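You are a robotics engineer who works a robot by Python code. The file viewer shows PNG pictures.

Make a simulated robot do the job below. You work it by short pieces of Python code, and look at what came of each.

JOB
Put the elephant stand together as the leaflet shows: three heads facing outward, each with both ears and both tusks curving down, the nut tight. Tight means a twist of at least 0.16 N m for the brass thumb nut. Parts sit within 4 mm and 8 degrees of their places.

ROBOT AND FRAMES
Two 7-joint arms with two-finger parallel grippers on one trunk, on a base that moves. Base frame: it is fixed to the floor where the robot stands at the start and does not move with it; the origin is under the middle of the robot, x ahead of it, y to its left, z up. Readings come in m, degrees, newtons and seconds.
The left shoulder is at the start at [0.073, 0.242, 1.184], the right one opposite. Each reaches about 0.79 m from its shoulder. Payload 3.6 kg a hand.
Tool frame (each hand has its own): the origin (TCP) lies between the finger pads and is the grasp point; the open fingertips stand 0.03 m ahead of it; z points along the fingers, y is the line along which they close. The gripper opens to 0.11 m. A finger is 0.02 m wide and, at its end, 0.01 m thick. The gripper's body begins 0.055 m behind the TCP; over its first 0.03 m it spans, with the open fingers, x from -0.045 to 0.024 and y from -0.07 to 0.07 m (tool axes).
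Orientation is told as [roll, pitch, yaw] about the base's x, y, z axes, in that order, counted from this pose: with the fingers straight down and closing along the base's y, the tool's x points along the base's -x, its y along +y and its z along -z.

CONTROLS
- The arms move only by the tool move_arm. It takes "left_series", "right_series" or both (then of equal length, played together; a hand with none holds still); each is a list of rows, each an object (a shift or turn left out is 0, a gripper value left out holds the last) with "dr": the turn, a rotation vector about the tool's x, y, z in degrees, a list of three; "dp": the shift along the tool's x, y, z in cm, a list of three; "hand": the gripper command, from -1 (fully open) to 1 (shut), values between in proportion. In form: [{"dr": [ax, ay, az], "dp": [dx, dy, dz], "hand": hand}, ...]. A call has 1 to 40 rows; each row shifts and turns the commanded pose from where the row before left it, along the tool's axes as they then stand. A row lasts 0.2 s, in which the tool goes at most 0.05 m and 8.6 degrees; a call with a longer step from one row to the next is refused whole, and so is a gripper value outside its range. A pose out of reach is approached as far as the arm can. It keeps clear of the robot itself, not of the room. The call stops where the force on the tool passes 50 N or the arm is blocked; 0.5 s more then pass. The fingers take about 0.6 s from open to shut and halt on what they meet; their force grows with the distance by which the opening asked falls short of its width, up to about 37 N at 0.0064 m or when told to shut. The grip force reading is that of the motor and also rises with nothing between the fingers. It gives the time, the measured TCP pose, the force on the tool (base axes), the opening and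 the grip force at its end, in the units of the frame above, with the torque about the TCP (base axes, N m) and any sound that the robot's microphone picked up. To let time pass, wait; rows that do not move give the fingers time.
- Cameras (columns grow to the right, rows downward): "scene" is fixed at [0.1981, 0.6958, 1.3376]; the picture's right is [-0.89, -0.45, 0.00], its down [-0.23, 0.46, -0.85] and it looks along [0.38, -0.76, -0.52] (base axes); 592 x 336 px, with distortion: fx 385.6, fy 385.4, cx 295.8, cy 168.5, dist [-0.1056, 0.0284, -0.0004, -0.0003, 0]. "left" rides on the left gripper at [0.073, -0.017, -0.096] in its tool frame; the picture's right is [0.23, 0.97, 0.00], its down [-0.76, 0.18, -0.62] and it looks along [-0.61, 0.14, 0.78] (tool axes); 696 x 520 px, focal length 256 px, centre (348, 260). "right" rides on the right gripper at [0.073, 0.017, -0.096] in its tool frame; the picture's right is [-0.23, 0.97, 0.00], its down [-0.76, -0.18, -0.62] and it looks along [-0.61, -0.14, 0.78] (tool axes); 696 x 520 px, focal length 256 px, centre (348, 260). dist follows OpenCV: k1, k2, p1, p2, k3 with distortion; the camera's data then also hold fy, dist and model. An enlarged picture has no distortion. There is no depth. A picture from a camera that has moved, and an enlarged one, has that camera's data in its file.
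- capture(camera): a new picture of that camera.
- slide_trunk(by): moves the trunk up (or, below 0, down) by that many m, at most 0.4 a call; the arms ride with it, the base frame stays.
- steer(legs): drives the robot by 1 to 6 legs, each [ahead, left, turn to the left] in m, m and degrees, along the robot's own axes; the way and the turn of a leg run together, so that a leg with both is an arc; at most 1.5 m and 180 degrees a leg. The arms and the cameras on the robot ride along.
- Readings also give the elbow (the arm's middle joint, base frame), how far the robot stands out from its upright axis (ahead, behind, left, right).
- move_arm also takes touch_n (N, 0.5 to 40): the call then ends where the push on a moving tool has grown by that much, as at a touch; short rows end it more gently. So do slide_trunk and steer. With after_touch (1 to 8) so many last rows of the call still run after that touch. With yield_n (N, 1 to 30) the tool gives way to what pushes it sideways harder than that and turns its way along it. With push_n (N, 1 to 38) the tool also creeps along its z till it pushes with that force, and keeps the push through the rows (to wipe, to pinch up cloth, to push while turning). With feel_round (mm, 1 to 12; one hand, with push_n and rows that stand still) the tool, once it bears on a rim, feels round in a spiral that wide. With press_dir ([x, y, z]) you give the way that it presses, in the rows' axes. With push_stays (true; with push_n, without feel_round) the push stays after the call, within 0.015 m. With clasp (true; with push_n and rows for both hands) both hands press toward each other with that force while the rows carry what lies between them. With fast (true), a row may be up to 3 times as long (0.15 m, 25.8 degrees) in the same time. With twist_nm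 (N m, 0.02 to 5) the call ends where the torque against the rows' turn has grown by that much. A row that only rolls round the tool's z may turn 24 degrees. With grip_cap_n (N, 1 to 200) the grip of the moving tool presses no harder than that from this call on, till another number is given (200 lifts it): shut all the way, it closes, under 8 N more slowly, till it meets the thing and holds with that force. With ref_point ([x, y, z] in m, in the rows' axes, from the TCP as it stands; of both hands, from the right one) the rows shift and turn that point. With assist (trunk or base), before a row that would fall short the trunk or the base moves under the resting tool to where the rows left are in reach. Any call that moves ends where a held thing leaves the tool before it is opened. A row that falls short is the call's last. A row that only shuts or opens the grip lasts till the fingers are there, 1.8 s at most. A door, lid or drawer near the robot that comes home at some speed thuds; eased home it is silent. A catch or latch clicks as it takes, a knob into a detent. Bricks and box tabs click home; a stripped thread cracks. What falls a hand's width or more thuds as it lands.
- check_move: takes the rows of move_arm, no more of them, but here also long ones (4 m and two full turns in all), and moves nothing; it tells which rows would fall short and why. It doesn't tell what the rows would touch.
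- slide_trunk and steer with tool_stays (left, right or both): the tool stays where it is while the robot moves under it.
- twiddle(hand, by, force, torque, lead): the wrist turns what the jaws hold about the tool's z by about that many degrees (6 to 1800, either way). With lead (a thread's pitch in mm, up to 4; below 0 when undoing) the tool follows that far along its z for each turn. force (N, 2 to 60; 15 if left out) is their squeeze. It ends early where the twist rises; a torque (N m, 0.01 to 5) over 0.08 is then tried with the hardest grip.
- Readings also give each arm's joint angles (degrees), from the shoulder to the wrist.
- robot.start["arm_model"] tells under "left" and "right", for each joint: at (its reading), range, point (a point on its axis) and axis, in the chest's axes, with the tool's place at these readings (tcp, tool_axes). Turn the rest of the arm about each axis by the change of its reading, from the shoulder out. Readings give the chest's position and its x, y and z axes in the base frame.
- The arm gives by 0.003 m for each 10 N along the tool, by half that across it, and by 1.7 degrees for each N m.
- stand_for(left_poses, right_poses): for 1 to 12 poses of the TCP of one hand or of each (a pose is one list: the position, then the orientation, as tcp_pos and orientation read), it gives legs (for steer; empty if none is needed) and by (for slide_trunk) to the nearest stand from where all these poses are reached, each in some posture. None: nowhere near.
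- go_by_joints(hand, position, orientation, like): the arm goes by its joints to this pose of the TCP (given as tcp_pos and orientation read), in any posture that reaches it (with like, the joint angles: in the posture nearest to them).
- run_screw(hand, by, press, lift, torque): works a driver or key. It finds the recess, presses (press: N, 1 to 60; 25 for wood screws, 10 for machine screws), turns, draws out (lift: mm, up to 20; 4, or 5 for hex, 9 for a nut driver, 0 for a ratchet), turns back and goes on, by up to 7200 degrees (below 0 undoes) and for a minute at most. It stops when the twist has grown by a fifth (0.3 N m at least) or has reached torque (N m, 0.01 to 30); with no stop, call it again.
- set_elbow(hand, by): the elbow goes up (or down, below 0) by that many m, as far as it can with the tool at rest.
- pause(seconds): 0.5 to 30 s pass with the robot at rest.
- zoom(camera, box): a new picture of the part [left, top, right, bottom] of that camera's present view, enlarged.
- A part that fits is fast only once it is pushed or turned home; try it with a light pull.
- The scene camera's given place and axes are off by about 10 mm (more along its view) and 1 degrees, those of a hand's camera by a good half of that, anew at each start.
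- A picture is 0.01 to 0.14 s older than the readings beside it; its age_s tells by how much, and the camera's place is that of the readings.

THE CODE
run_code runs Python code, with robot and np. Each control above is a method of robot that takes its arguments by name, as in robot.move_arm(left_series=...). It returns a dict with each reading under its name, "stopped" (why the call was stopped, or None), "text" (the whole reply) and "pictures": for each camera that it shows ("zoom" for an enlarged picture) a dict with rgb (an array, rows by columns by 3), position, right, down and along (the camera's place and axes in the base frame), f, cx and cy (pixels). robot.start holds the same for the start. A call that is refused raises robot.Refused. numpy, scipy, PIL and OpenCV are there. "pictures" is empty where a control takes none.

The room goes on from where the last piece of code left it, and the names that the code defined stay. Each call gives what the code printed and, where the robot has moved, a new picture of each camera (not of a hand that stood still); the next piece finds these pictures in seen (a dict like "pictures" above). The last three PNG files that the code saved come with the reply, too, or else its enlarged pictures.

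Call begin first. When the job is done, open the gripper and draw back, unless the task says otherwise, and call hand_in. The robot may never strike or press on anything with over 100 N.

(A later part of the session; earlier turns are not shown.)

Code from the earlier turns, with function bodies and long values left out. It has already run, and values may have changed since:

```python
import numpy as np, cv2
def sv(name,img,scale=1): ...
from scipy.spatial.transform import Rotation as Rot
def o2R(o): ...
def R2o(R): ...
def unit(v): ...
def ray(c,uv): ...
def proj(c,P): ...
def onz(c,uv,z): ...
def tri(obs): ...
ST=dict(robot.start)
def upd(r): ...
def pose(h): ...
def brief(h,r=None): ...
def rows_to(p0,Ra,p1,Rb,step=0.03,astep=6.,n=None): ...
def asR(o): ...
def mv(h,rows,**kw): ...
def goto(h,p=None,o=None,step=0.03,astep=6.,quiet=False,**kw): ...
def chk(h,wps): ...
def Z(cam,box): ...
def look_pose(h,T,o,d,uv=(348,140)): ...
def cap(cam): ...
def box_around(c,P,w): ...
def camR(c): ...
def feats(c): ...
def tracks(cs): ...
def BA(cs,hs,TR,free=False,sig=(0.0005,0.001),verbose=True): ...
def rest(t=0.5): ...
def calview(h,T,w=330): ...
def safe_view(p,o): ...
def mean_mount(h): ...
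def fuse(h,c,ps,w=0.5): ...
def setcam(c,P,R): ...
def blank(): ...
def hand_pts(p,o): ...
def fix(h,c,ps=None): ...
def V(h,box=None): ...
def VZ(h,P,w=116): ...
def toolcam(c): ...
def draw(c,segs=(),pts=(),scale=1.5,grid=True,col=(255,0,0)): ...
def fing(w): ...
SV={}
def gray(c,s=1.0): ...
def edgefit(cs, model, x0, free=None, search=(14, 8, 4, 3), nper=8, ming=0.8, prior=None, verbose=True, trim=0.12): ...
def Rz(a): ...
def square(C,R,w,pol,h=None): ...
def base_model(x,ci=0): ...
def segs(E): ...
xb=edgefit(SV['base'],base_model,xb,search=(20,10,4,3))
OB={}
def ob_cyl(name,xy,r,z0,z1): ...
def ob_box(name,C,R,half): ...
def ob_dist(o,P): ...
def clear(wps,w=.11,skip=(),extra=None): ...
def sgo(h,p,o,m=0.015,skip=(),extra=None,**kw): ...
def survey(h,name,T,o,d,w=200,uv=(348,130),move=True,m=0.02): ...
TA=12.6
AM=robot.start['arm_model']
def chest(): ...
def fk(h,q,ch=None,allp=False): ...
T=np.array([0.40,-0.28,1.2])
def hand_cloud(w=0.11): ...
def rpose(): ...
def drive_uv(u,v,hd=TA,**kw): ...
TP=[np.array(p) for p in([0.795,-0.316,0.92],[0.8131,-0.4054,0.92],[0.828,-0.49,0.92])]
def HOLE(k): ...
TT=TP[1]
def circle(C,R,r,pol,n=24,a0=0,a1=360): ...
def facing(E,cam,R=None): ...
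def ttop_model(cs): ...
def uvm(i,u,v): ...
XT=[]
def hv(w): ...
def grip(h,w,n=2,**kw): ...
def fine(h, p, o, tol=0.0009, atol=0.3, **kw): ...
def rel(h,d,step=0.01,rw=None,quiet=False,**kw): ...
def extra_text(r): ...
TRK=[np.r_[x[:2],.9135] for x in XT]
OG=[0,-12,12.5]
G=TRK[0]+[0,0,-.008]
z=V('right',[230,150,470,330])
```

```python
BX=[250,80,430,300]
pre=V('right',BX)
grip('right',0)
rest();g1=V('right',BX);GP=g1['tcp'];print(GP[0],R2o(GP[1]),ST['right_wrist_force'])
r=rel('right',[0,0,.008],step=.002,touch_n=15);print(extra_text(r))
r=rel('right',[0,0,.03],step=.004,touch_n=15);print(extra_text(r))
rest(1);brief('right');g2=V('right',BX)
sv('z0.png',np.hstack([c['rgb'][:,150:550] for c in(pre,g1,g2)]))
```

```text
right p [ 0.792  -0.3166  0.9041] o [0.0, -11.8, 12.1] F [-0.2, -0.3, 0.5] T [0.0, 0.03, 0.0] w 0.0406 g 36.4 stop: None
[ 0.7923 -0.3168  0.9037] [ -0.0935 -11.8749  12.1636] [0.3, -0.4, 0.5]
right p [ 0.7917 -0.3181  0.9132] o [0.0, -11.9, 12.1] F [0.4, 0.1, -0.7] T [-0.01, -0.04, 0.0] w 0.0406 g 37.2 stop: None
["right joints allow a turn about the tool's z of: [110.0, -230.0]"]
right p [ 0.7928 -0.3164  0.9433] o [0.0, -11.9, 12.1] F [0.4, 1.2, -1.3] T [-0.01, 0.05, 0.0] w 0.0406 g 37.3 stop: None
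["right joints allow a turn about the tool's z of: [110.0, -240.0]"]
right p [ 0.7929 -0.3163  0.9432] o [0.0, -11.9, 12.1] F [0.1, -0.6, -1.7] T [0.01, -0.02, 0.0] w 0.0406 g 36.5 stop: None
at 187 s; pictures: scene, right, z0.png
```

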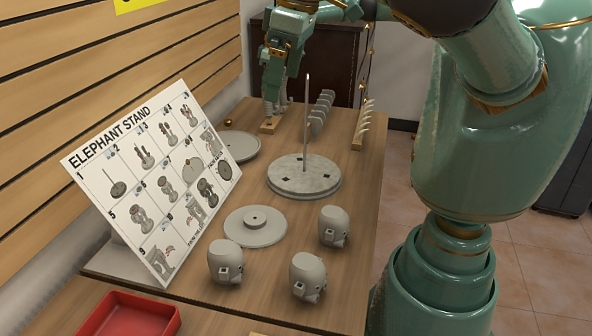

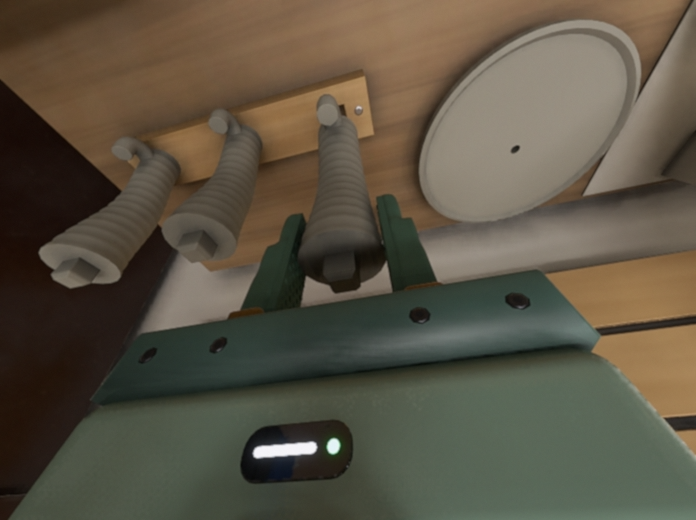

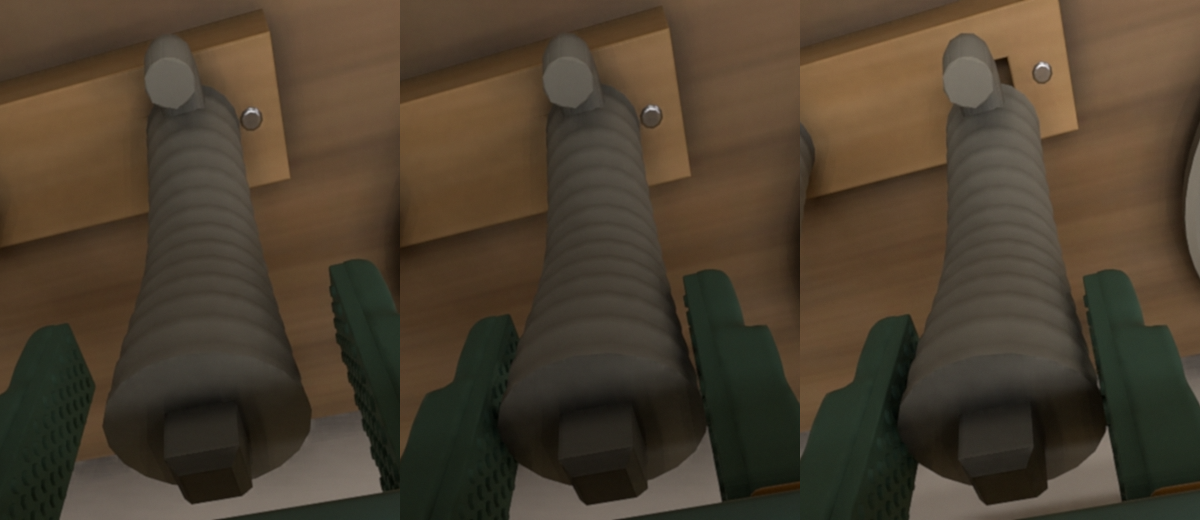

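```python
RH=np.r_[TRK[0][:2],.783]+Rz(TA)@[.005,0,0]
p,R=pose('right')
cs=[]
for d in([0.0,.05,.02],[-.07,.045,.03],[0.03,.06,.03]):
    goto('right',p+d,R,quiet=True);rest();cs.append(VZ('right',RH,116))
print(onz(cs[0],(348,260),.783))
sv('z0.png',np.hstack([draw(c,segs(square(RH,Rz(TA),.016,1)),scale=1)[60:460,148:548] for c in cs]))
```

```text
[ 0.7968 -0.3156  0.783 ]
at 192 s; pictures: scene, right, z0.png
```

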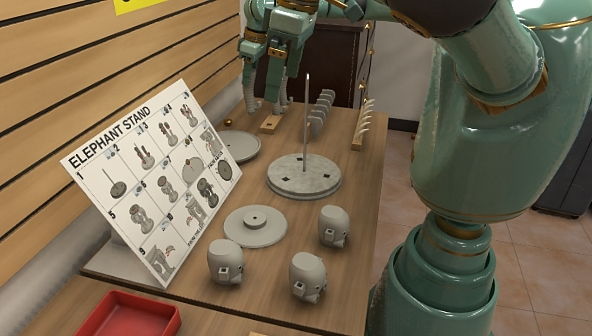

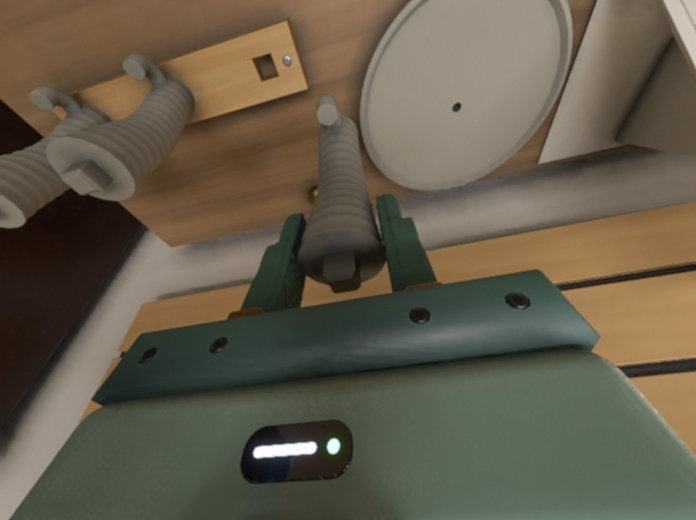

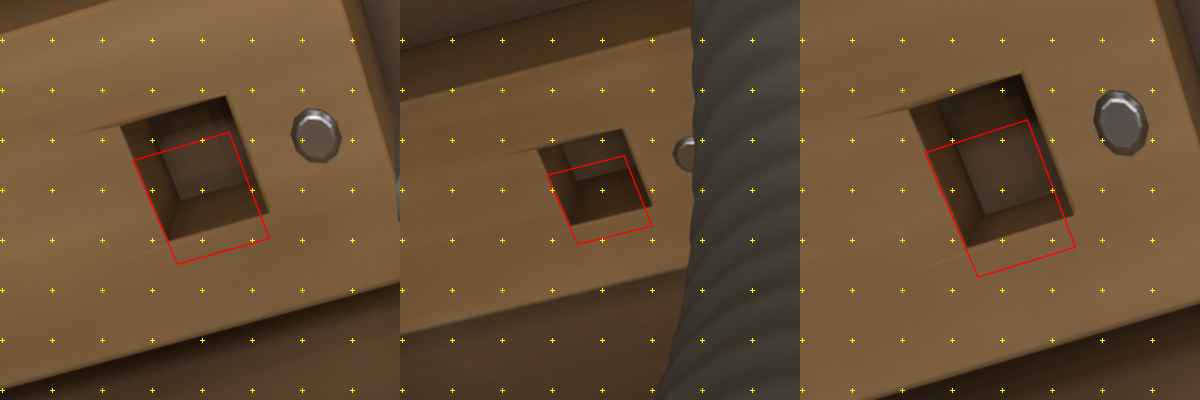

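```python
def sq_model(x,ci=0): return square(x[:3],Rz(x[3]),x[4],1)
x0=np.r_[RH-Rz(TA)@[.004,0,0],TA,.017]
xr=edgefit(cs,sq_model,x0,search=(16,8,4,3),ming=.4);print(xr,'offset from top',Rz(-TA)@(xr[:3]-TRK[0]))
# part frame: origin at the hole mouth, x outward (hook side)
def hold(GP,P,R): return (GP[1].T@(P-GP[0]),GP[1].T@R)   # part pose in the tool frame
def tool_for(H,P,R): Rt=R@H[1].T; return P-Rt@H[0],Rt
TOFF=Rz(-12.5)@(xr[:3]-TRK[0])
H=hold(GP,xr[:3],Rz(12.5+180));print(H)
pt,Rt=tool_for(H,HOLE(0),Rz(xb[3]));print(pt,R2o(Rt),clear([(pt+[0,0,.06],Rt),(pt,Rt)],.041))
```

```text
edgefit n 96 med 0.28 p90 1.7
[ 0.7926 -0.3157  0.7818 12.5616  0.0174] offset from top [ 0.0008  0.0005 -0.1317]
(array([0.0245, 0.0013, 0.1194]), array([[ 0.9786, -0.0057, -0.2058],
       [-0.0062, -1.    , -0.0016],
       [-0.2058,  0.0028, -0.9786]]))
[ 0.4979 -0.114   0.9078] [ -0.0935 -11.8749   5.9303] {'rod': 0.026, 'base': 0.09, 'table': 0.116, 'head0': 0.147}
at 192 s; pictures: none, as the robot has not moved
```

```python
def cyl_cloud(H,r,z0,z1,xo=0):
    a=np.arange(0,6.28,.4);P=np.vstack([np.c_[xo+r*np.cos(a),r*np.sin(a),z+0*a] for z in np.linspace(z0,z1,int((z1-z0)/.008)+2)])
    return H[0]+P@H[1].T
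def trunk_cloud(H): return np.vstack([cyl_cloud(H,.024,0,.135),cyl_cloud(H,.008,-.016,0),cyl_cloud(H,.01,0,.04,.03)])
H=hold(GP,TRK[0]+[0,0,-.1317],Rz(192.5));EX=trunk_cloud(H)
pt,Rt=tool_for(H,HOLE(0),Rz(xb[3]))
p,R=pose('right')
sgo('right',[p[0],p[1],1.04],R,extra=EX,skip=['trunks'])
sgo('right',[0.50,-0.26,1.04],Rt,extra=EX,skip=['trunks'])
sgo('right',pt+[-.02,0,.07],Rt,extra=EX)
fine('right',pt+[0,0,.03],Rt)
# observer
T=HOLE(0)+[0,0,.015]
for o,d in(([-45,-20,-15],.33),([0,-45,-70],.33),([-50,0,0],.33)):
    pl=look_pose('left',T,o,d,(348,130));print(o,pl,chk('left',[(pl,o)])[:100],clear([pose('left'),(pl,o)]))
```

```text
right p [ 0.8229 -0.2547  1.0409] o [0.0, -11.9, 12.1] F [-0.5, -0.3, -1.7] T [0.01, -0.01, 0.02] w 0.0406 g 37.4 stop: None
Traceback (most recent call last):
  File "code33", line 10, in <module>
    sgo('right',[0.50,-0.26,1.04],Rt,extra=EX,skip=['trunks'])
    ~~~^^^^^^^^^^^^^^^^^^^^^^^^^^^^^^^^^^^^^^^^^^^^^^^^^^^^^^^
  File "code18", line 41, in sgo
    if 'every row' not in t: raise Exception('reach: '+t)
                             ^^^^^^^^^^^^^^^^^^^^^^^^^^^^
Exception: reach: right hand would fall short: row 4 (row 4: joint 4 at its end (1 is at the shoulder); short by 0.007 m and 0.0 degrees; the last pose is in reach with the trunk moved by 0.05 m; with assist the robot looks for a place from which the rows are in reach)
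at 193 s; pictures: scene, right
```

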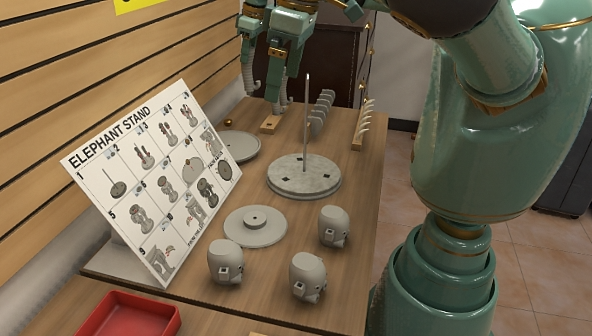

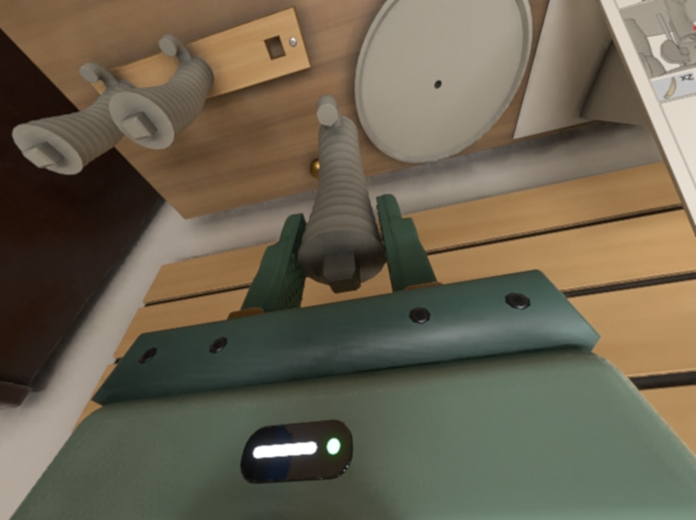

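```python
OB['trunks']=('b',np.array([.82,-.447,.845]),Rz(TA),np.array([.05,.07,.085]))
wps=[pose('right'),([0.525,-0.225,1.0],Rt),(pt+[-.012,-.03,.08],Rt),(pt+[0,0,.03],Rt)]
print(clear(wps,.041,extra=EX),chk('right',wps[1:]))
for p_,R_ in wps[1:]: sgo('right',p_,R_,extra=EX,m=.012)
fine('right',pt+[0,0,.03],Rt)
T=HOLE(0)+[0,0,.015]
for o,d in(([-45,-20,-15],.33),([0,-45,-70],.33),([-50,0,0],.33),([-40,-10,10],.35)):
    pl=look_pose('left',T,o,d,(348,130));print(o,pl,chk('left',[(pl,o)])[:100],clear([pose('left'),(pl,o)]))
```

```text
{'base': 0.014, 'rod': 0.025, 'table': 0.04, 'ears': 0.05} every row is in reach
right p [ 0.5261 -0.2268  0.9978] o [-0.2, -12.2, 6.3] F [0.9, 0.0, -2.3] T [-0.03, -0.02, 0.01] w 0.0406 g 36.7 stop: None
right p [ 0.4865 -0.1453  0.9878] o [0.0, -11.9, 5.7] F [0.1, -0.1, -2.2] T [0.01, 0.01, 0.0] w 0.0406 g 36.9 stop: None
right p [ 0.4987 -0.1125  0.9387] o [-0.2, -11.7, 6.3] F [-0.8, 0.2, -1.5] T [-0.03, -0.01, -0.01] w 0.0406 g 37.0 stop: None
fine err mm [-0.1102 -1.5878  0.3056] deg [0.11 0.28 0.26]
[-45, -20, -15] [0.4947 0.0555 0.9528] left hand would fall short: row 3 (row 3: joint 7 at its end (1 is at the shoulder); short by 0.056  {'head0': 0.069, 'head1': 0.097, 'head2': 0.122, 'rod': 0.123}
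[0, -45, -70] [0.4472 0.0333 0.9667] left hand would fall short: row 4, 5 (row 4: joint 3, 4, 7 at its end (1 is at the shoulder); short  {'head0': 0.097, 'head1': 0.11, 'rod': 0.138, 'head2': 0.144}
[-50, 0, 0] [0.506  0.0621 0.9451] left hand would fall short: row 3 (row 3: joint 7 at its end (1 is at the shoulder); short by 0.005  {'head0': 0.048, 'head2': 0.108, 'rod': 0.109, 'head1': 0.111}
[-40, -10, 10] [0.4422 0.0388 0.9867] every row is in reach {'head0': 0.066, 'rod': 0.124, 'head1': 0.141, 'table': 0.161}
at 200 s; pictures: scene, right
```

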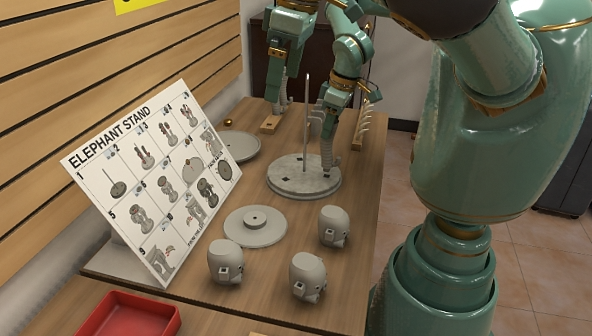

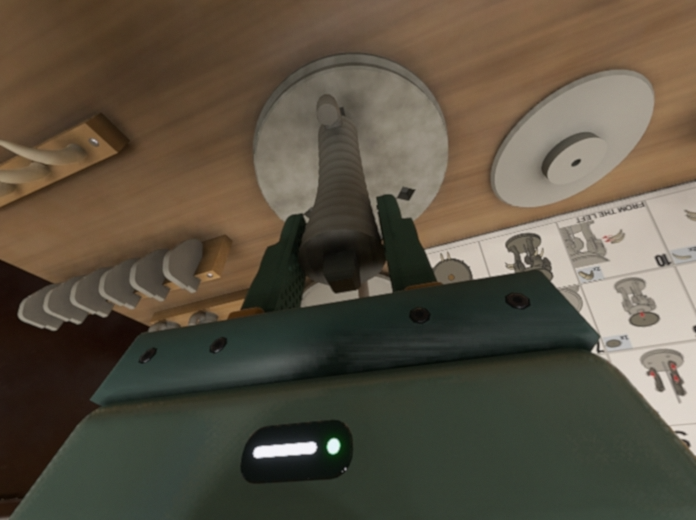

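```python
o=[-40,-10,10];pl=look_pose('left',T,o,.38,(348,130));sgo('left',pl,o)
rest();pr=V('right')['tcp'];print('err',(pr[0]-pt-[0,0,.03])*1000)
z=VZ('left',T,116)
def peg_segs(P,R,w,L):
    q=[P+R@np.array([a*w/2,b*w/2,0]) for a,b in[(1,1),(-1,1),(-1,-1),(1,-1)]]
    return [[a,a+R@[0,0,-L]] for a in q]+[[a+R@[0,0,-L] for a in q+q[:1]]]
Pp=pr[0]+pr[1]@H[0];Rp=pr[1]@H[1]
sv('z0.png',draw(z,segs(base_model(xb))+peg_segs(Pp,Rp,.014,.012)))
c=cap('scene');u,v=proj(c,T);zs=Z('scene',[u-49,v-28,u+49,v+28]);sv('z1.png',zs['rgb'],1.5)
```

```text
left p [0.4319 0.0565 1.0078] o [-40.1, -9.9, 10.1] F [-0.2, 0.2, 0.5] T [-0.01, 0.02, 0.02] w 0.1102 g 0.1 stop: None
err [-0.803  -0.0958  0.3184]
at 202 s; pictures: scene, left, z0.png, z1.png
```

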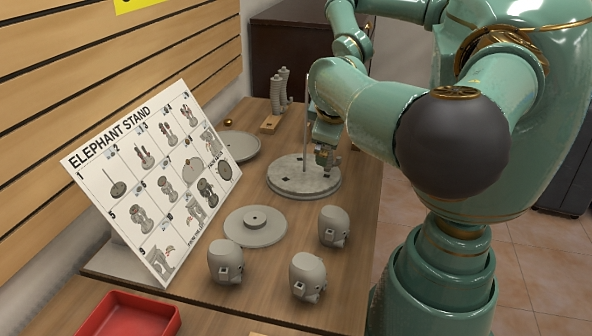

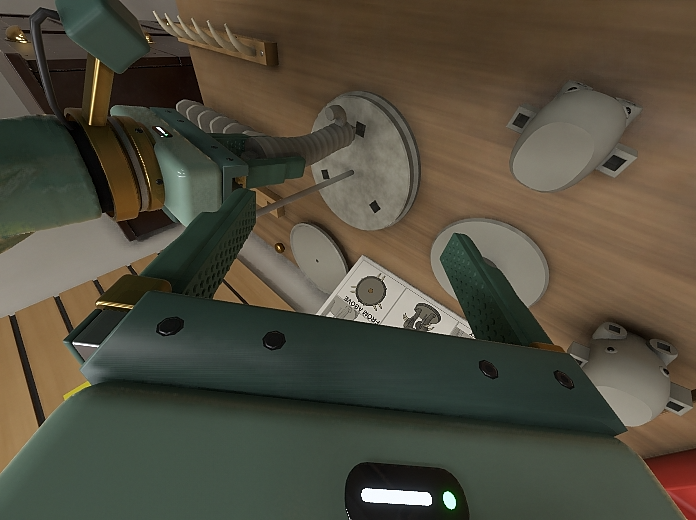

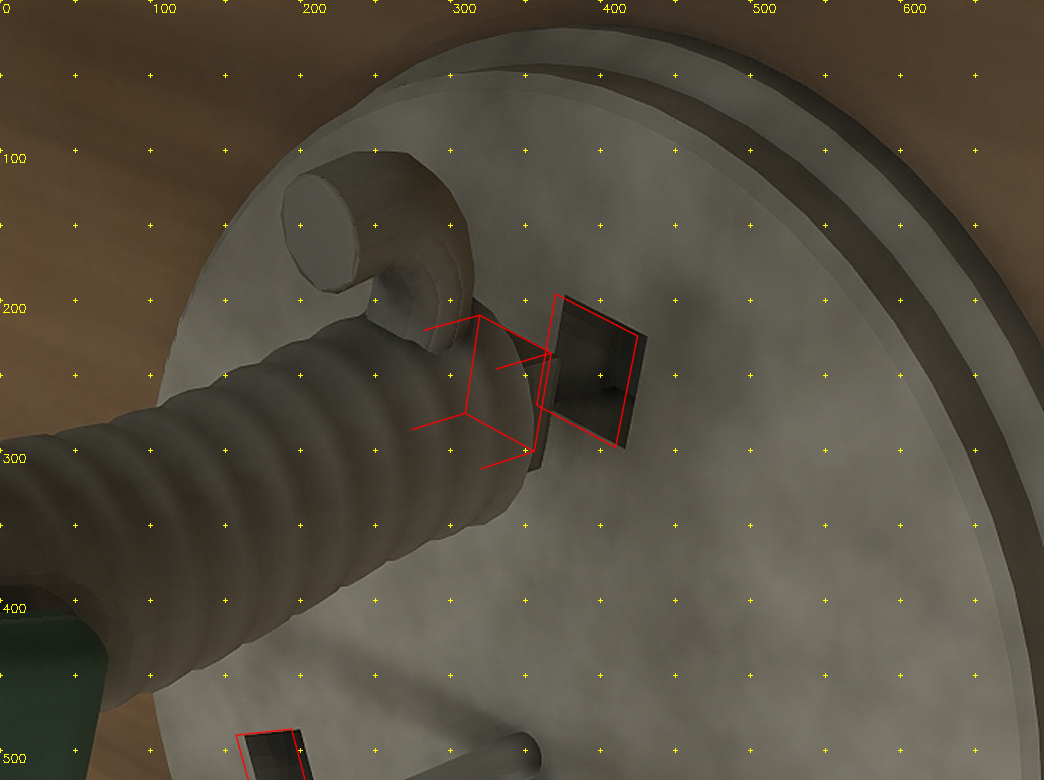

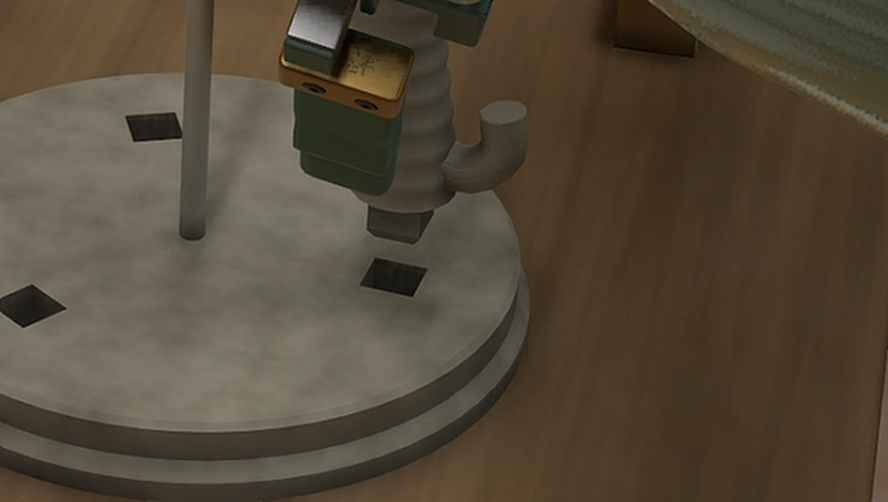

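```python
r=rel('right',[0,0,-.033],step=.002,touch_n=5);print(extra_text(r))
rest();brief('right');print('left to go',(pose('right')[0]-pt)*1000)
z=VZ('left',T,116);sv('z0.png',z['rgb'])
```

```text
right p [ 0.4979 -0.1139  0.9058] o [-0.2, -11.5, 5.7] F [0.4, 0.3, -1.4] T [-0.06, 0.05, 0.02] w 0.0406 g 37.0 stop: stopped in row 17 (right hand): the force on the tool changed by as much as was asked; the commanded pose now lies on the row's line, as far along as the tool got
["right joints allow a turn about the tool's z of: [20.0, -320.0]", "stopped in row 17 (right hand): the force on the tool changed by as much as was asked; the commanded pose now lies on the row's line, as far along as the tool got"]
right p [ 0.5002 -0.1139  0.906 ] o [0.1, -11.6, 5.7] F [-1.8, -1.3, -1.5] T [-0.19, 0.06, 0.02] w 0.0406 g 37.2 stop: None
left to go [ 1.5983 -0.5049 -1.7974]
at 207 s; pictures: scene, right, z0.png
```

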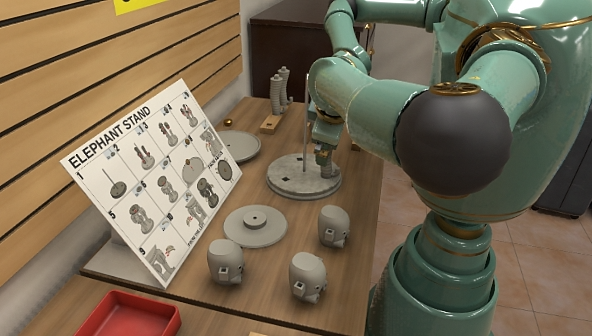

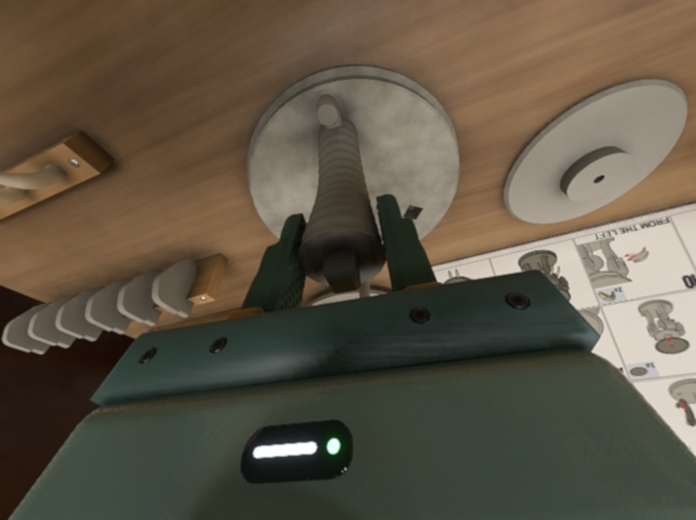

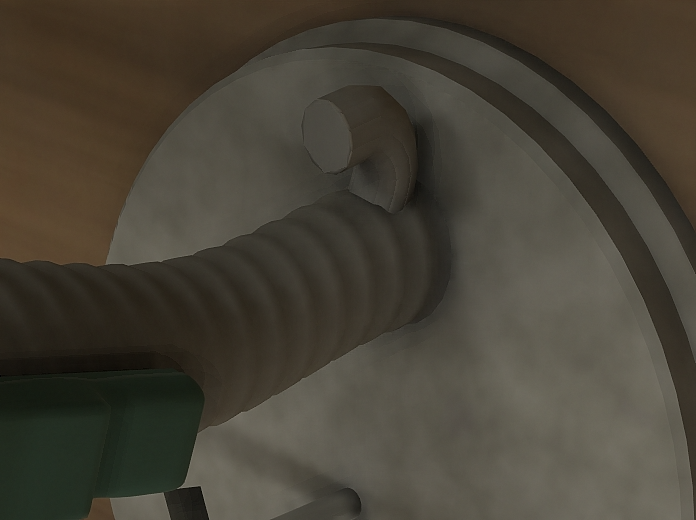

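```python
def tdir(h,d): return list(map(float,pose(h)[1].T@unit(d)))
def push(h,d,F,n=8,**kw):
    p0=pose(h)[0];r=mv(h,[{}]*n,push_n=F,press_dir=tdir(h,d),**kw);print('push moved',((pose(h)[0]-p0)*1000).round(1),extra_text(r)[1:]);brief(h);return r
r=push('right',[0,0,-1],15,10)
rest();brief('right');z1=VZ('left',T,116)
for i in range(4):
    rel('right',[0,0,.001],step=.001,touch_n=5,quiet=True);rest(1);brief('right')
z=VZ('left',T,116);sv('z0.png',np.hstack([z1['rgb'][50:400,200:550],z['rgb'][50:400,200:550]]),1.5)
```

```text
push moved [-1.1  2.3 -0.2] []
right p [ 0.4991 -0.1116  0.9058] o [-0.4, -12.1, 5.8] F [-1.0, -1.6, 14.1] T [-0.3, -0.03, -0.01] w 0.0406 g 36.9 stop: None
right p [ 0.4992 -0.1116  0.9058] o [-0.4, -12.1, 5.8] F [-1.5, -2.7, 14.1] T [-0.35, -0.03, -0.03] w 0.0406 g 36.7 stop: None
right p [ 0.4994 -0.1119  0.9059] o [-0.2, -11.9, 5.7] F [-0.5, -1.4, 4.7] T [-0.14, -0.01, -0.01] w 0.0406 g 36.1 stop: None
right p [ 0.4994 -0.1119  0.9059] o [-0.2, -11.9, 5.7] F [-0.5, -0.7, 3.5] T [-0.16, -0.01, -0.02] w 0.0406 g 36.8 stop: None
right p [ 0.4995 -0.1119  0.9059] o [-0.2, -11.9, 5.7] F [-0.1, -0.3, 3.6] T [-0.16, -0.03, 0.0] w 0.0406 g 37.2 stop: None
right p [ 0.499  -0.1117  0.9058] o [-0.3, -12.0, 5.7] F [1.3, -2.3, 1.5] T [-0.19, -0.1, 0.01] w 0.0406 g 36.8 stop: None
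at 216 s; pictures: scene, z0.png
```

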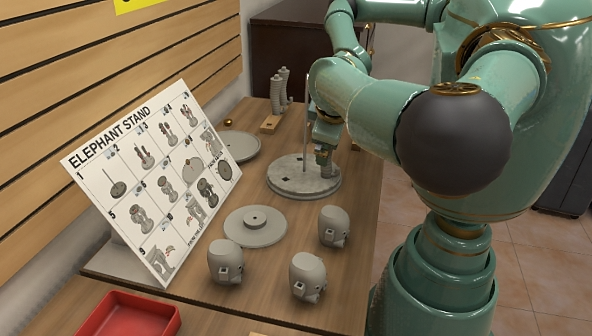

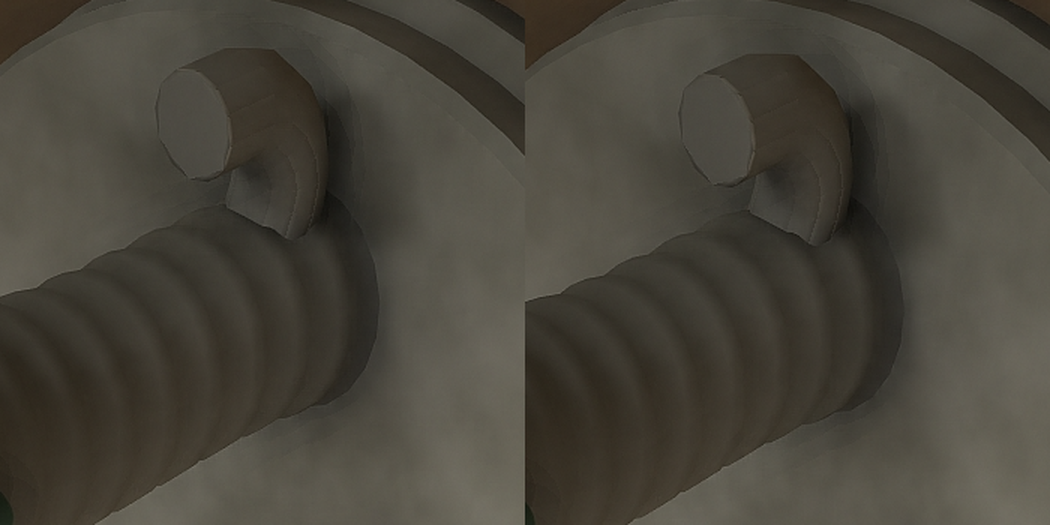

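```python
for i in range(3):
    rel('right',[0,0,.0012],step=.002,quiet=True);rest(1);brief('right')
```

```text
right p [ 0.4994 -0.1118  0.9059] o [-0.2, -11.8, 5.7] F [0.2, -1.5, -1.3] T [-0.11, 0.01, -0.01] w 0.0406 g 36.6 stop: None
right p [ 0.4996 -0.1135  0.9081] o [-0.1, -11.8, 5.7] F [-0.1, -0.7, -1.0] T [-0.09, 0.01, 0.01] w 0.0406 g 37.1 stop: None
right p [ 0.4981 -0.1128  0.909 ] o [0.0, -11.8, 5.8] F [-0.2, 0.4, -1.7] T [0.0, 0.0, -0.03] w 0.0406 g 37.4 stop: None
at 220 s; pictures: scene
```

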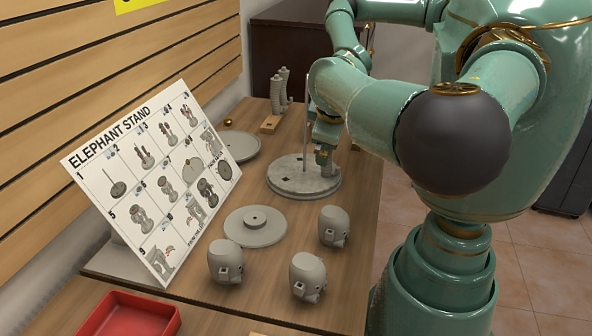

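```python
def back(h,d,**kw):
    p,R=pose(h); return rel(h,-R[:,2]*d,**kw)
r=rel('right',[0,0,-.006],step=.002,touch_n=4)
rest();brief('right')
grip('right',.062)
r=back('right',.06,step=.01)
rest()
TOP={0:HOLE(0)+[0,0,.13]}
z=V('right');z=V('right',box_around(z,TOP[0],160))
x=edgefit([z],ttop_model([z]),[*TOP[0],xb[3],.0209,.0138],free=[0,1,2,3],nper=3,ming=.4,search=(24,14,6,4));print(x,HOLE(0))
sv('z0.png',draw(z,segs(ttop_model([z])(x,0)),scale=1,grid=False))
```

```text
right p [ 0.4984 -0.1139  0.9063] o [-0.1, -11.9, 5.8] F [-0.1, -0.9, -1.9] T [-0.05, -0.04, 0.01] w 0.0406 g 37.3 stop: stopped in row 3 (right hand): the force on the tool changed by as much as was asked; the commanded pose now lies on the row's line, as far along as the tool got
right p [ 0.4984 -0.1138  0.9063] o [-0.1, -11.9, 5.8] F [0.2, -0.4, -1.4] T [-0.11, 0.0, 0.04] w 0.0406 g 36.9 stop: None
right p [ 0.4979 -0.114   0.9059] o [-0.1, -11.8, 5.8] F [-0.3, 1.0, -0.1] T [-0.01, -0.01, -0.02] w 0.0617 g 0.0 stop: None
right p [ 0.4849 -0.1139  0.9652] o [-0.1, -11.9, 5.8] F [0.4, 0.2, 0.6] T [-0.01, -0.03, 0.0] w 0.0617 g 0.0 stop: None
edgefit n 52 med 0.84 p90 2.63
[   0.4964   -0.1123    0.9178 -173.8241    0.0209    0.0138] [ 0.4983 -0.1129  0.7859]
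at 225 s; pictures: scene, right, z0.png
```

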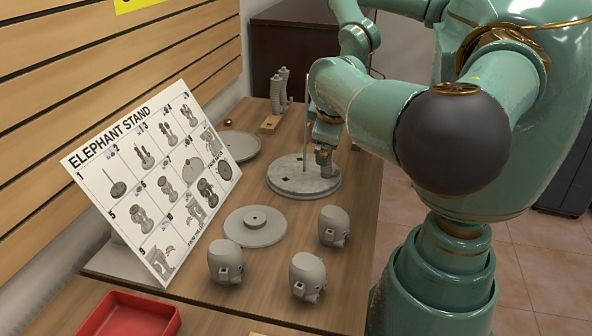

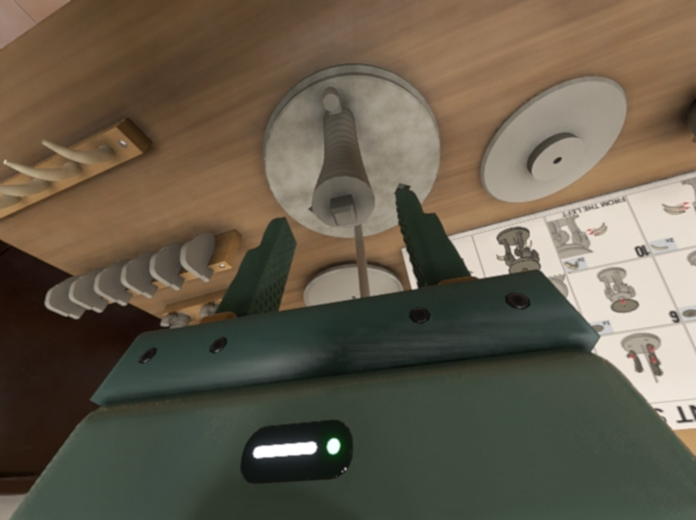

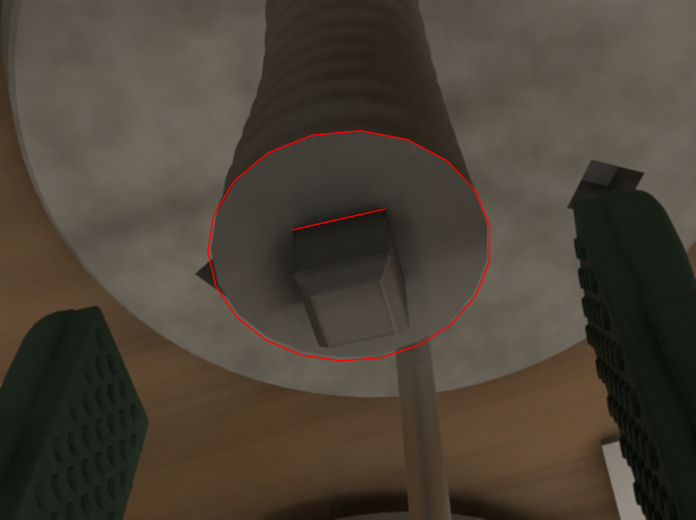

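```python
ob_cyl('T0',HOLE(0),.024,.78,.931)
def ik(h,q,p,R,ch=None,it=30):
    q=np.array(q,float);lo,hi=np.array(AM[h]['range']).T
    for _ in range(it):
        P,RR,pts,ax=fk(h,q,ch,True);e=np.r_[p-P,Rot.from_matrix(R@RR.T).as_rotvec()*.2]
        if np.linalg.norm(e)<2e-4: break
        J=np.vstack([np.cross(ax,P-pts).T,ax.T*.2])
        w=np.ones(7);dq=np.linalg.solve(J.T@J+1e-5*np.eye(7),J.T@e)
        hit=((q<=lo+.01)&(dq<0))|((q>=hi-.01)&(dq>0))
        if hit.any(): J=J*(~hit);dq=np.linalg.solve(J.T@J+1e-5*np.eye(7),J.T@e)
        q=np.clip(q+np.degrees(np.clip(dq,-.2,.2)),lo,hi)
    return q,np.linalg.norm(e)
def arm_d(h,q,ch=None):
    _,_,pts,_=fk(h,q,ch,True);s=np.linspace(0,1,16)[:,None]
    P=np.vstack([pts[1]+s*(pts[3]-pts[1]),pts[3]+s*(pts[5]-pts[3])]);rad=np.r_[np.full(16,.065),np.linspace(.065,.045,16)]
    return {k:float((ob_dist(o,P)-rad).min()) for k,o in OB.items()}
def arm_path(h,wps,q=None,ch=None):
    q=np.array(ST[h+'_joint angles'] if q is None else q);best={};p0,Ra=fk(h,q,ch);em=0
    for p1,o in wps:
        p1=np.array(p1,float);Rb=asR(o);rv=Rot.from_matrix(Ra.T@Rb).as_rotvec();n=int(max(np.linalg.norm(p1-p0)/.03,np.linalg.norm(rv)/.14))+1
        for s in np.linspace(0,1,n+1)[1:]:
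            q,e=ik(h,q,p0+s*(p1-p0),Ra@Rot.from_rotvec(rv*s).as_matrix(),ch);em=max(em,e)
            for k,v in arm_d(h,q,ch).items(): best[k]=min(best.get(k,9),v)
        p0,Ra=p1,Rb
    return {k:round(v,3) for k,v in sorted(best.items(),key=lambda a:a[1])[:3]},q.round(0),round(em,4)
def route(h,wps,m=.012,ma=.02,extra=None,skip=(),go=True,**kw):
    cl=clear([pose(h)]+wps,ST[h+'_gripper_width'],skip,extra);t=chk(h,wps);ac=arm_path(h,wps)
    if not go or min(cl.values())<m or 'every row' not in t or min(ac[0].values())<ma:
        print(cl,ac,t[:330])
        if go: raise Exception('route refused')
        return
    for i,(p,o) in enumerate(wps):
        if i:
            ac=arm_path(h,[(p,o)])
            if min(ac[0].values())<ma: raise Exception(f'arm too close before leg {i}: {ac}')
        r=goto(h,p,o,quiet=True,**{'step':.04,'astep':8,**kw})
        if r['stopped']: raise Exception('stopped '+r['stopped'])
    d=arm_d(h,ST[h+'_joint angles']);k=min(d,key=d.get);print(h,'at',pose(h)[0],ST[h+'_orientation'],'q',ST[h+'_joint angles'],'arm',k,round(d[k],3),'hand',cl)
route('right',[([0.51,-0.2,1.02],[0,-10,10]),(TRK[1]+[-.08,0.04,.13],OG)],m=.008)
route('left',[([0.43,0.12,1.12],[-15,-10,10])])
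rest();RT=np.r_[xb[:2],1.04];c1=VZ('left',RT,116)
route('left',[([0.45,0.05,1.08],[-40,-25,10])])
rest();c2=VZ('left',RT,116)
rod=[[np.r_[xb[:2],z]+d for z in(.95,1.06)] for d in([0,0,0],)]
sv('z0.png',np.hstack([draw(c,rod,pts=[np.r_[xb[:2],z] for z in(1.02,1.03,1.04,1.05)],scale=1) for c in(c1,c2)]))
```

```text
right at [ 0.7308 -0.3642  1.0453] [-0.2, -12.0, 12.7] q [107.2, 57.3, -91.8, 100.1, 119.5, -103.5, 75.0] arm cab 0.175 hand {'T0': 0.009, 'rod': 0.031, 'trunks': 0.085, 'ears': 0.137}
left at [0.4329 0.0636 1.017 ] [-38.0, -9.8, 9.7] q [119.8, 75.2, -116.2, 143.8, -93.7, 51.9, -137.5] arm head1 0.266 hand {'head0': 0.088, 'T0': 0.132, 'head1': 0.141, 'rod': 0.142}
{'head0': 0.097, 'rod': 0.137, 'T0': 0.14, 'head1': 0.142} ({'head1': 0.279, 'head0': 0.283, 'rod': 0.305}, array([  85.,   74.,  -65.,  144., -101.,   64., -140.]), np.float64(0.015)) left hand would fall short: row 1 (row 1: joint 4 at its end (1 is at the shoulder); short by 0.063 m and 15.0 degrees; the last pose is in reach with the trunk moved by 0.1 m; with assist the robot looks for a place from which the rows are in reach)
Traceback (most recent call last):
  File "code40", line 43, in <module>
    route('left',[([0.45,0.05,1.08],[-40,-25,10])])
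    ~~~~~^^^^^^^^^^^^^^^^^^^^^^^^^^^^^^^^^^^^^^^^^^
  File "code40", line 31, in route
    if go: raise Exception('route refused')
           ^^^^^^^^^^^^^^^^^^^^^^^^^^^^^^^^
Exception: route refused
at 229 s; pictures: scene, right, left, 687_zoom.png
```

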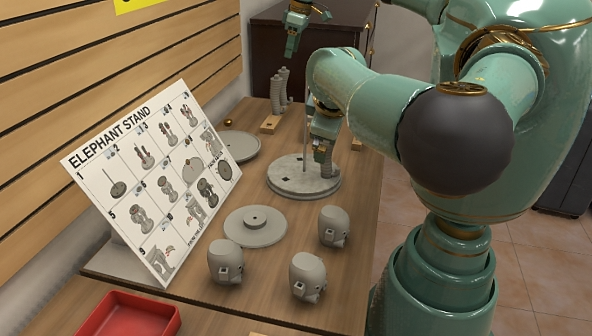

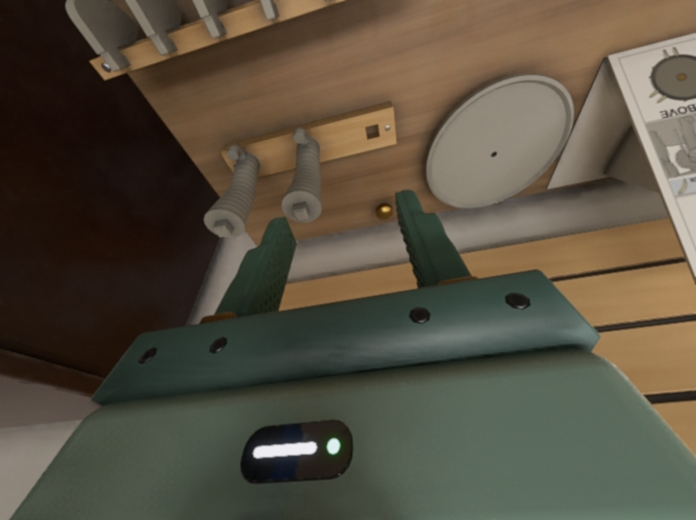

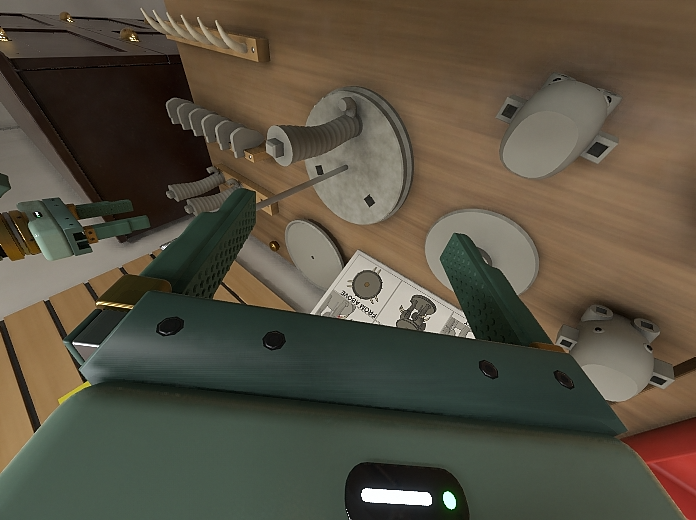

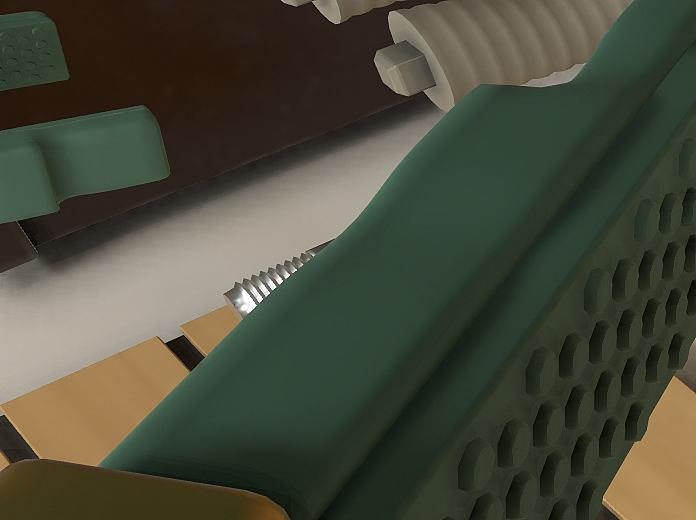

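```python
def goto(h,p=None,o=None,step=0.03,astep=6.,quiet=False,**kw):
    p0,Ra=pose(h)
    p1=p0 if p is None else np.array(p,float); Rb=Ra if o is None else asR(o)
    rows=rows_to(p0,Ra,p1,Rb,step,astep)
    while rows:
        r=mv(h,rows[:40],**kw); rows=rows[40:]
        if r['stopped']: break
    if not quiet or r['stopped']: brief(h)
    p,R=pose(h);e=np.linalg.norm(p-p1);a=np.degrees(Rot.from_matrix(R.T@Rb).magnitude())
    if not r['stopped'] and (e>0.007 or a>2.5): raise Exception(f'ended short by {e:.3f} m {a:.1f} deg: {extra_text(r)}')
    return r
o_,d=ray(c1,(232,303));s=((xb[:2]-o_[:2])@d[:2])/(d[:2]@d[:2]);print('rod top',o_+s*d)
route('left',[([0.50,0.12,1.03],[-30,-10,10]),([0.52,0.22,1.15],[-20,-15,10])])
```

```text
rod top [ 0.5608 -0.107   1.0573]
left at [0.5184 0.217  1.1484] [-19.7, -15.4, 10.1] q [141.2, 71.1, -111.9, 113.0, -92.4, 92.8, -171.3] arm head0 0.309 hand {'head0': 0.097, 'head1': 0.139, 'head2': 0.139, 'T0': 0.14}
at 232 s; pictures: scene, left
```

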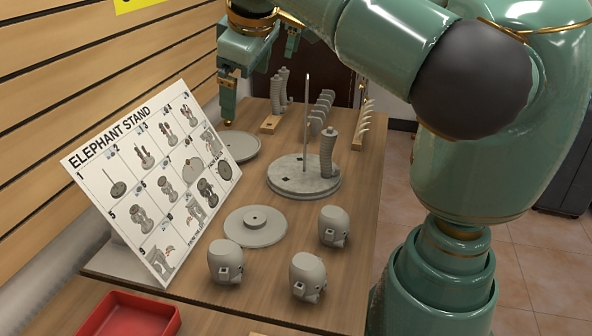

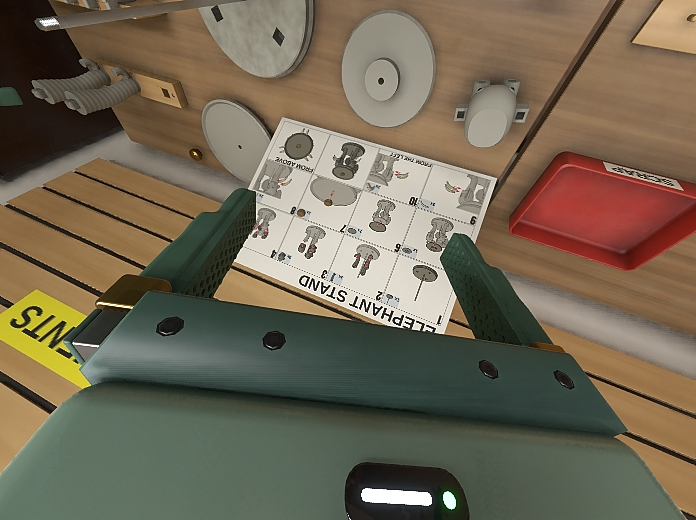

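```python
ob_cyl('rod',xb,.004,.78,1.06)
def pick_trunk(i):
    G=TRK[i]+[0,0,-.008]
    route('right',[(G+[0,0,.07],OG)])
    fine('right',G+[0,0,.045],OG)
    r=rel('right',[0,0,-.045],touch_n=6)
    if r['stopped']: raise Exception('touched')
    rest();pre=V('right',BX)
    grip('right',0);rest();g1=V('right',BX)
    GP=((pre['tcp'][0]+g1['tcp'][0])/2,g1['tcp'][1])
    r=rel('right',[0,0,.04],step=.004,touch_n=12)
    if r['stopped']: raise Exception('stuck')
    rest();g2=V('right',BX)
    sv('z0.png',np.hstack([c['rgb'][:,150:550] for c in(pre,g1,g2)]))
    return hold(GP,TRK[i]+[0,0,-.130],Rz(192.5))
H=pick_trunk(1);print(H[0]);EX=trunk_cloud(H)
OB['trunks']=('c',TRK[2][:2],.035,.76,.93)
pt,Rt=tool_for(H,HOLE(1),Rz(xb[3]+120));print(pt,R2o(Rt))
p,R=pose('right')
wps=[([p[0],p[1],1.04],R),([.70,-.29,1.04],[0,-12,70]),(pt+[.03,-.04,.11],Rt),(pt+[0,0,.03],Rt)]
route('right',wps,extra=EX,go=False)
```

```text
right at [ 0.8094 -0.4042  0.9754] [0.1, -11.9, 12.7] q [95.7, 51.2, -89.5, 76.6, 111.0, -92.1, 53.0] arm cab 0.162 hand {'trunks': 0.014, 'ears': 0.119, 'table': 0.184, 'cab': 0.201}
fine err mm [-0.2466 -0.8151 -0.3903] deg [0.13 0.12 0.11]
right p [ 0.8105 -0.4038  0.9046] o [-0.2, -11.5, 12.5] F [0.4, 0.4, 0.2] T [-0.04, -0.01, -0.03] w 0.0617 g 0.0 stop: None
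right p [ 0.8098 -0.4039  0.9051] o [-0.2, -11.8, 12.6] F [-0.9, -1.1, 0.9] T [-0.11, 0.06, -0.01] w 0.0408 g 36.9 stop: None
right p [ 0.81   -0.4037  0.9434] o [-0.1, -11.9, 12.6] F [-0.5, 1.1, -1.4] T [-0.01, -0.02, 0.0] w 0.0408 g 36.8 stop: None
[0.0242 0.0003 0.1192]
[ 0.5996 -0.1581  0.9075] [ -0.2801 -11.8381 126.4024]
{'base': 0.014, 'trunks': 0.019, 'rod': 0.026, 'table': 0.04} ({'rod': 0.073, 'cab': 0.159, 'T0': 0.183}, array([  82.,   32.,  -80.,  104.,  117., -104.,  -11.]), np.float64(0.0)) every row is in reach
at 244 s; pictures: scene, right, z0.png
```

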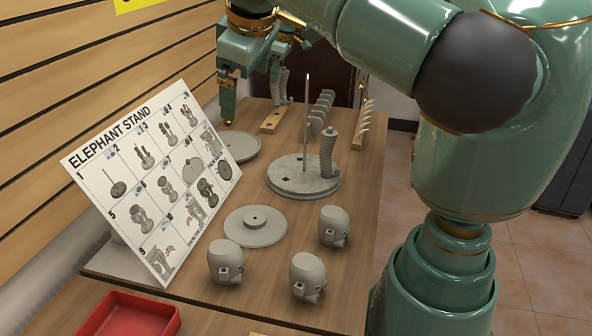

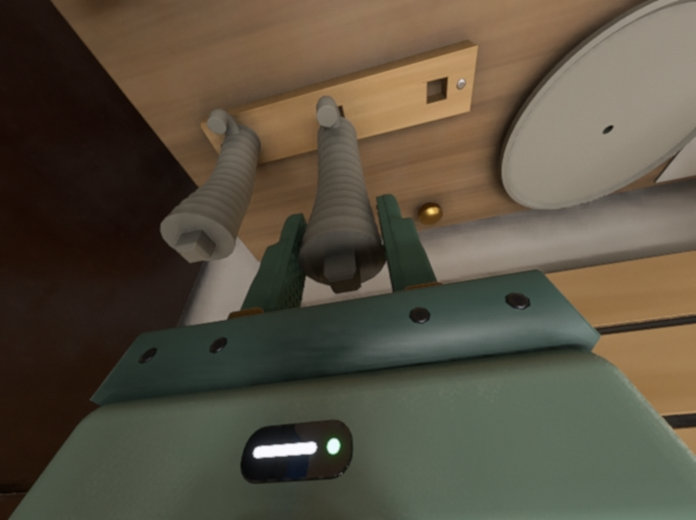

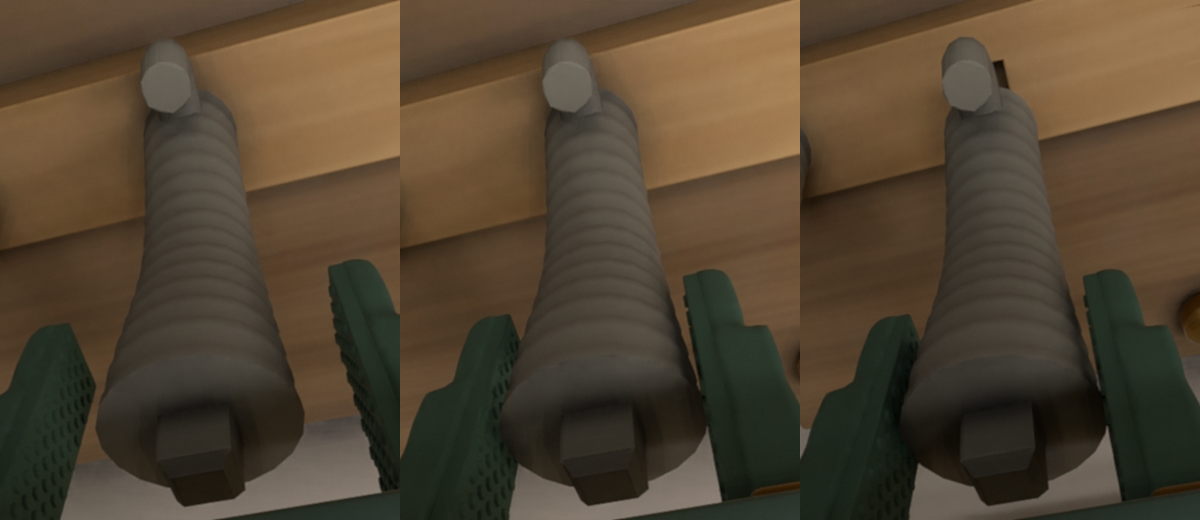

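```python
route('right',wps,extra=EX)
def lower_in(h,pt,Rt,hover,F=5):
    fine(h,pt+[0,0,hover],Rt,tol=.001)
    r=rel(h,[0,0,-hover-.004],step=.002,touch_n=F,quiet=True);rest();brief(h)
    e=(V(h)['tcp'][0]-pt)*1000;print('stopped' if r['stopped'] else 'no touch','offset from seat mm',e.round(1));return e
e=lower_in('right',pt,Rt,.022)
c=cap('scene');u,v=proj(c,HOLE(1));zs=Z('scene',[u-49,v-28,u+49,v+28]);sv('z1.png',zs['rgb'],1)
```

```text
right at [ 0.5985 -0.1605  0.9388] [-0.3, -11.9, 126.4] q [81.5, 32.6, -79.8, 104.6, 116.8, -103.3, -11.5] arm rod 0.076 hand {'base': 0.014, 'trunks': 0.019, 'rod': 0.026, 'table': 0.04}
fine err mm [-0.0251  0.8383  0.5382] deg [-0.35  0.1  -0.02]
right p [ 0.5988 -0.1563  0.9228] o [-0.1, -11.9, 126.3] F [-0.4, 0.0, -1.6] T [0.01, 0.0, -0.02] w 0.0408 g 36.8 stop: None
stopped offset from seat mm [-0.1  1.8 15.3]
at 255 s; pictures: scene, right, z1.png
```

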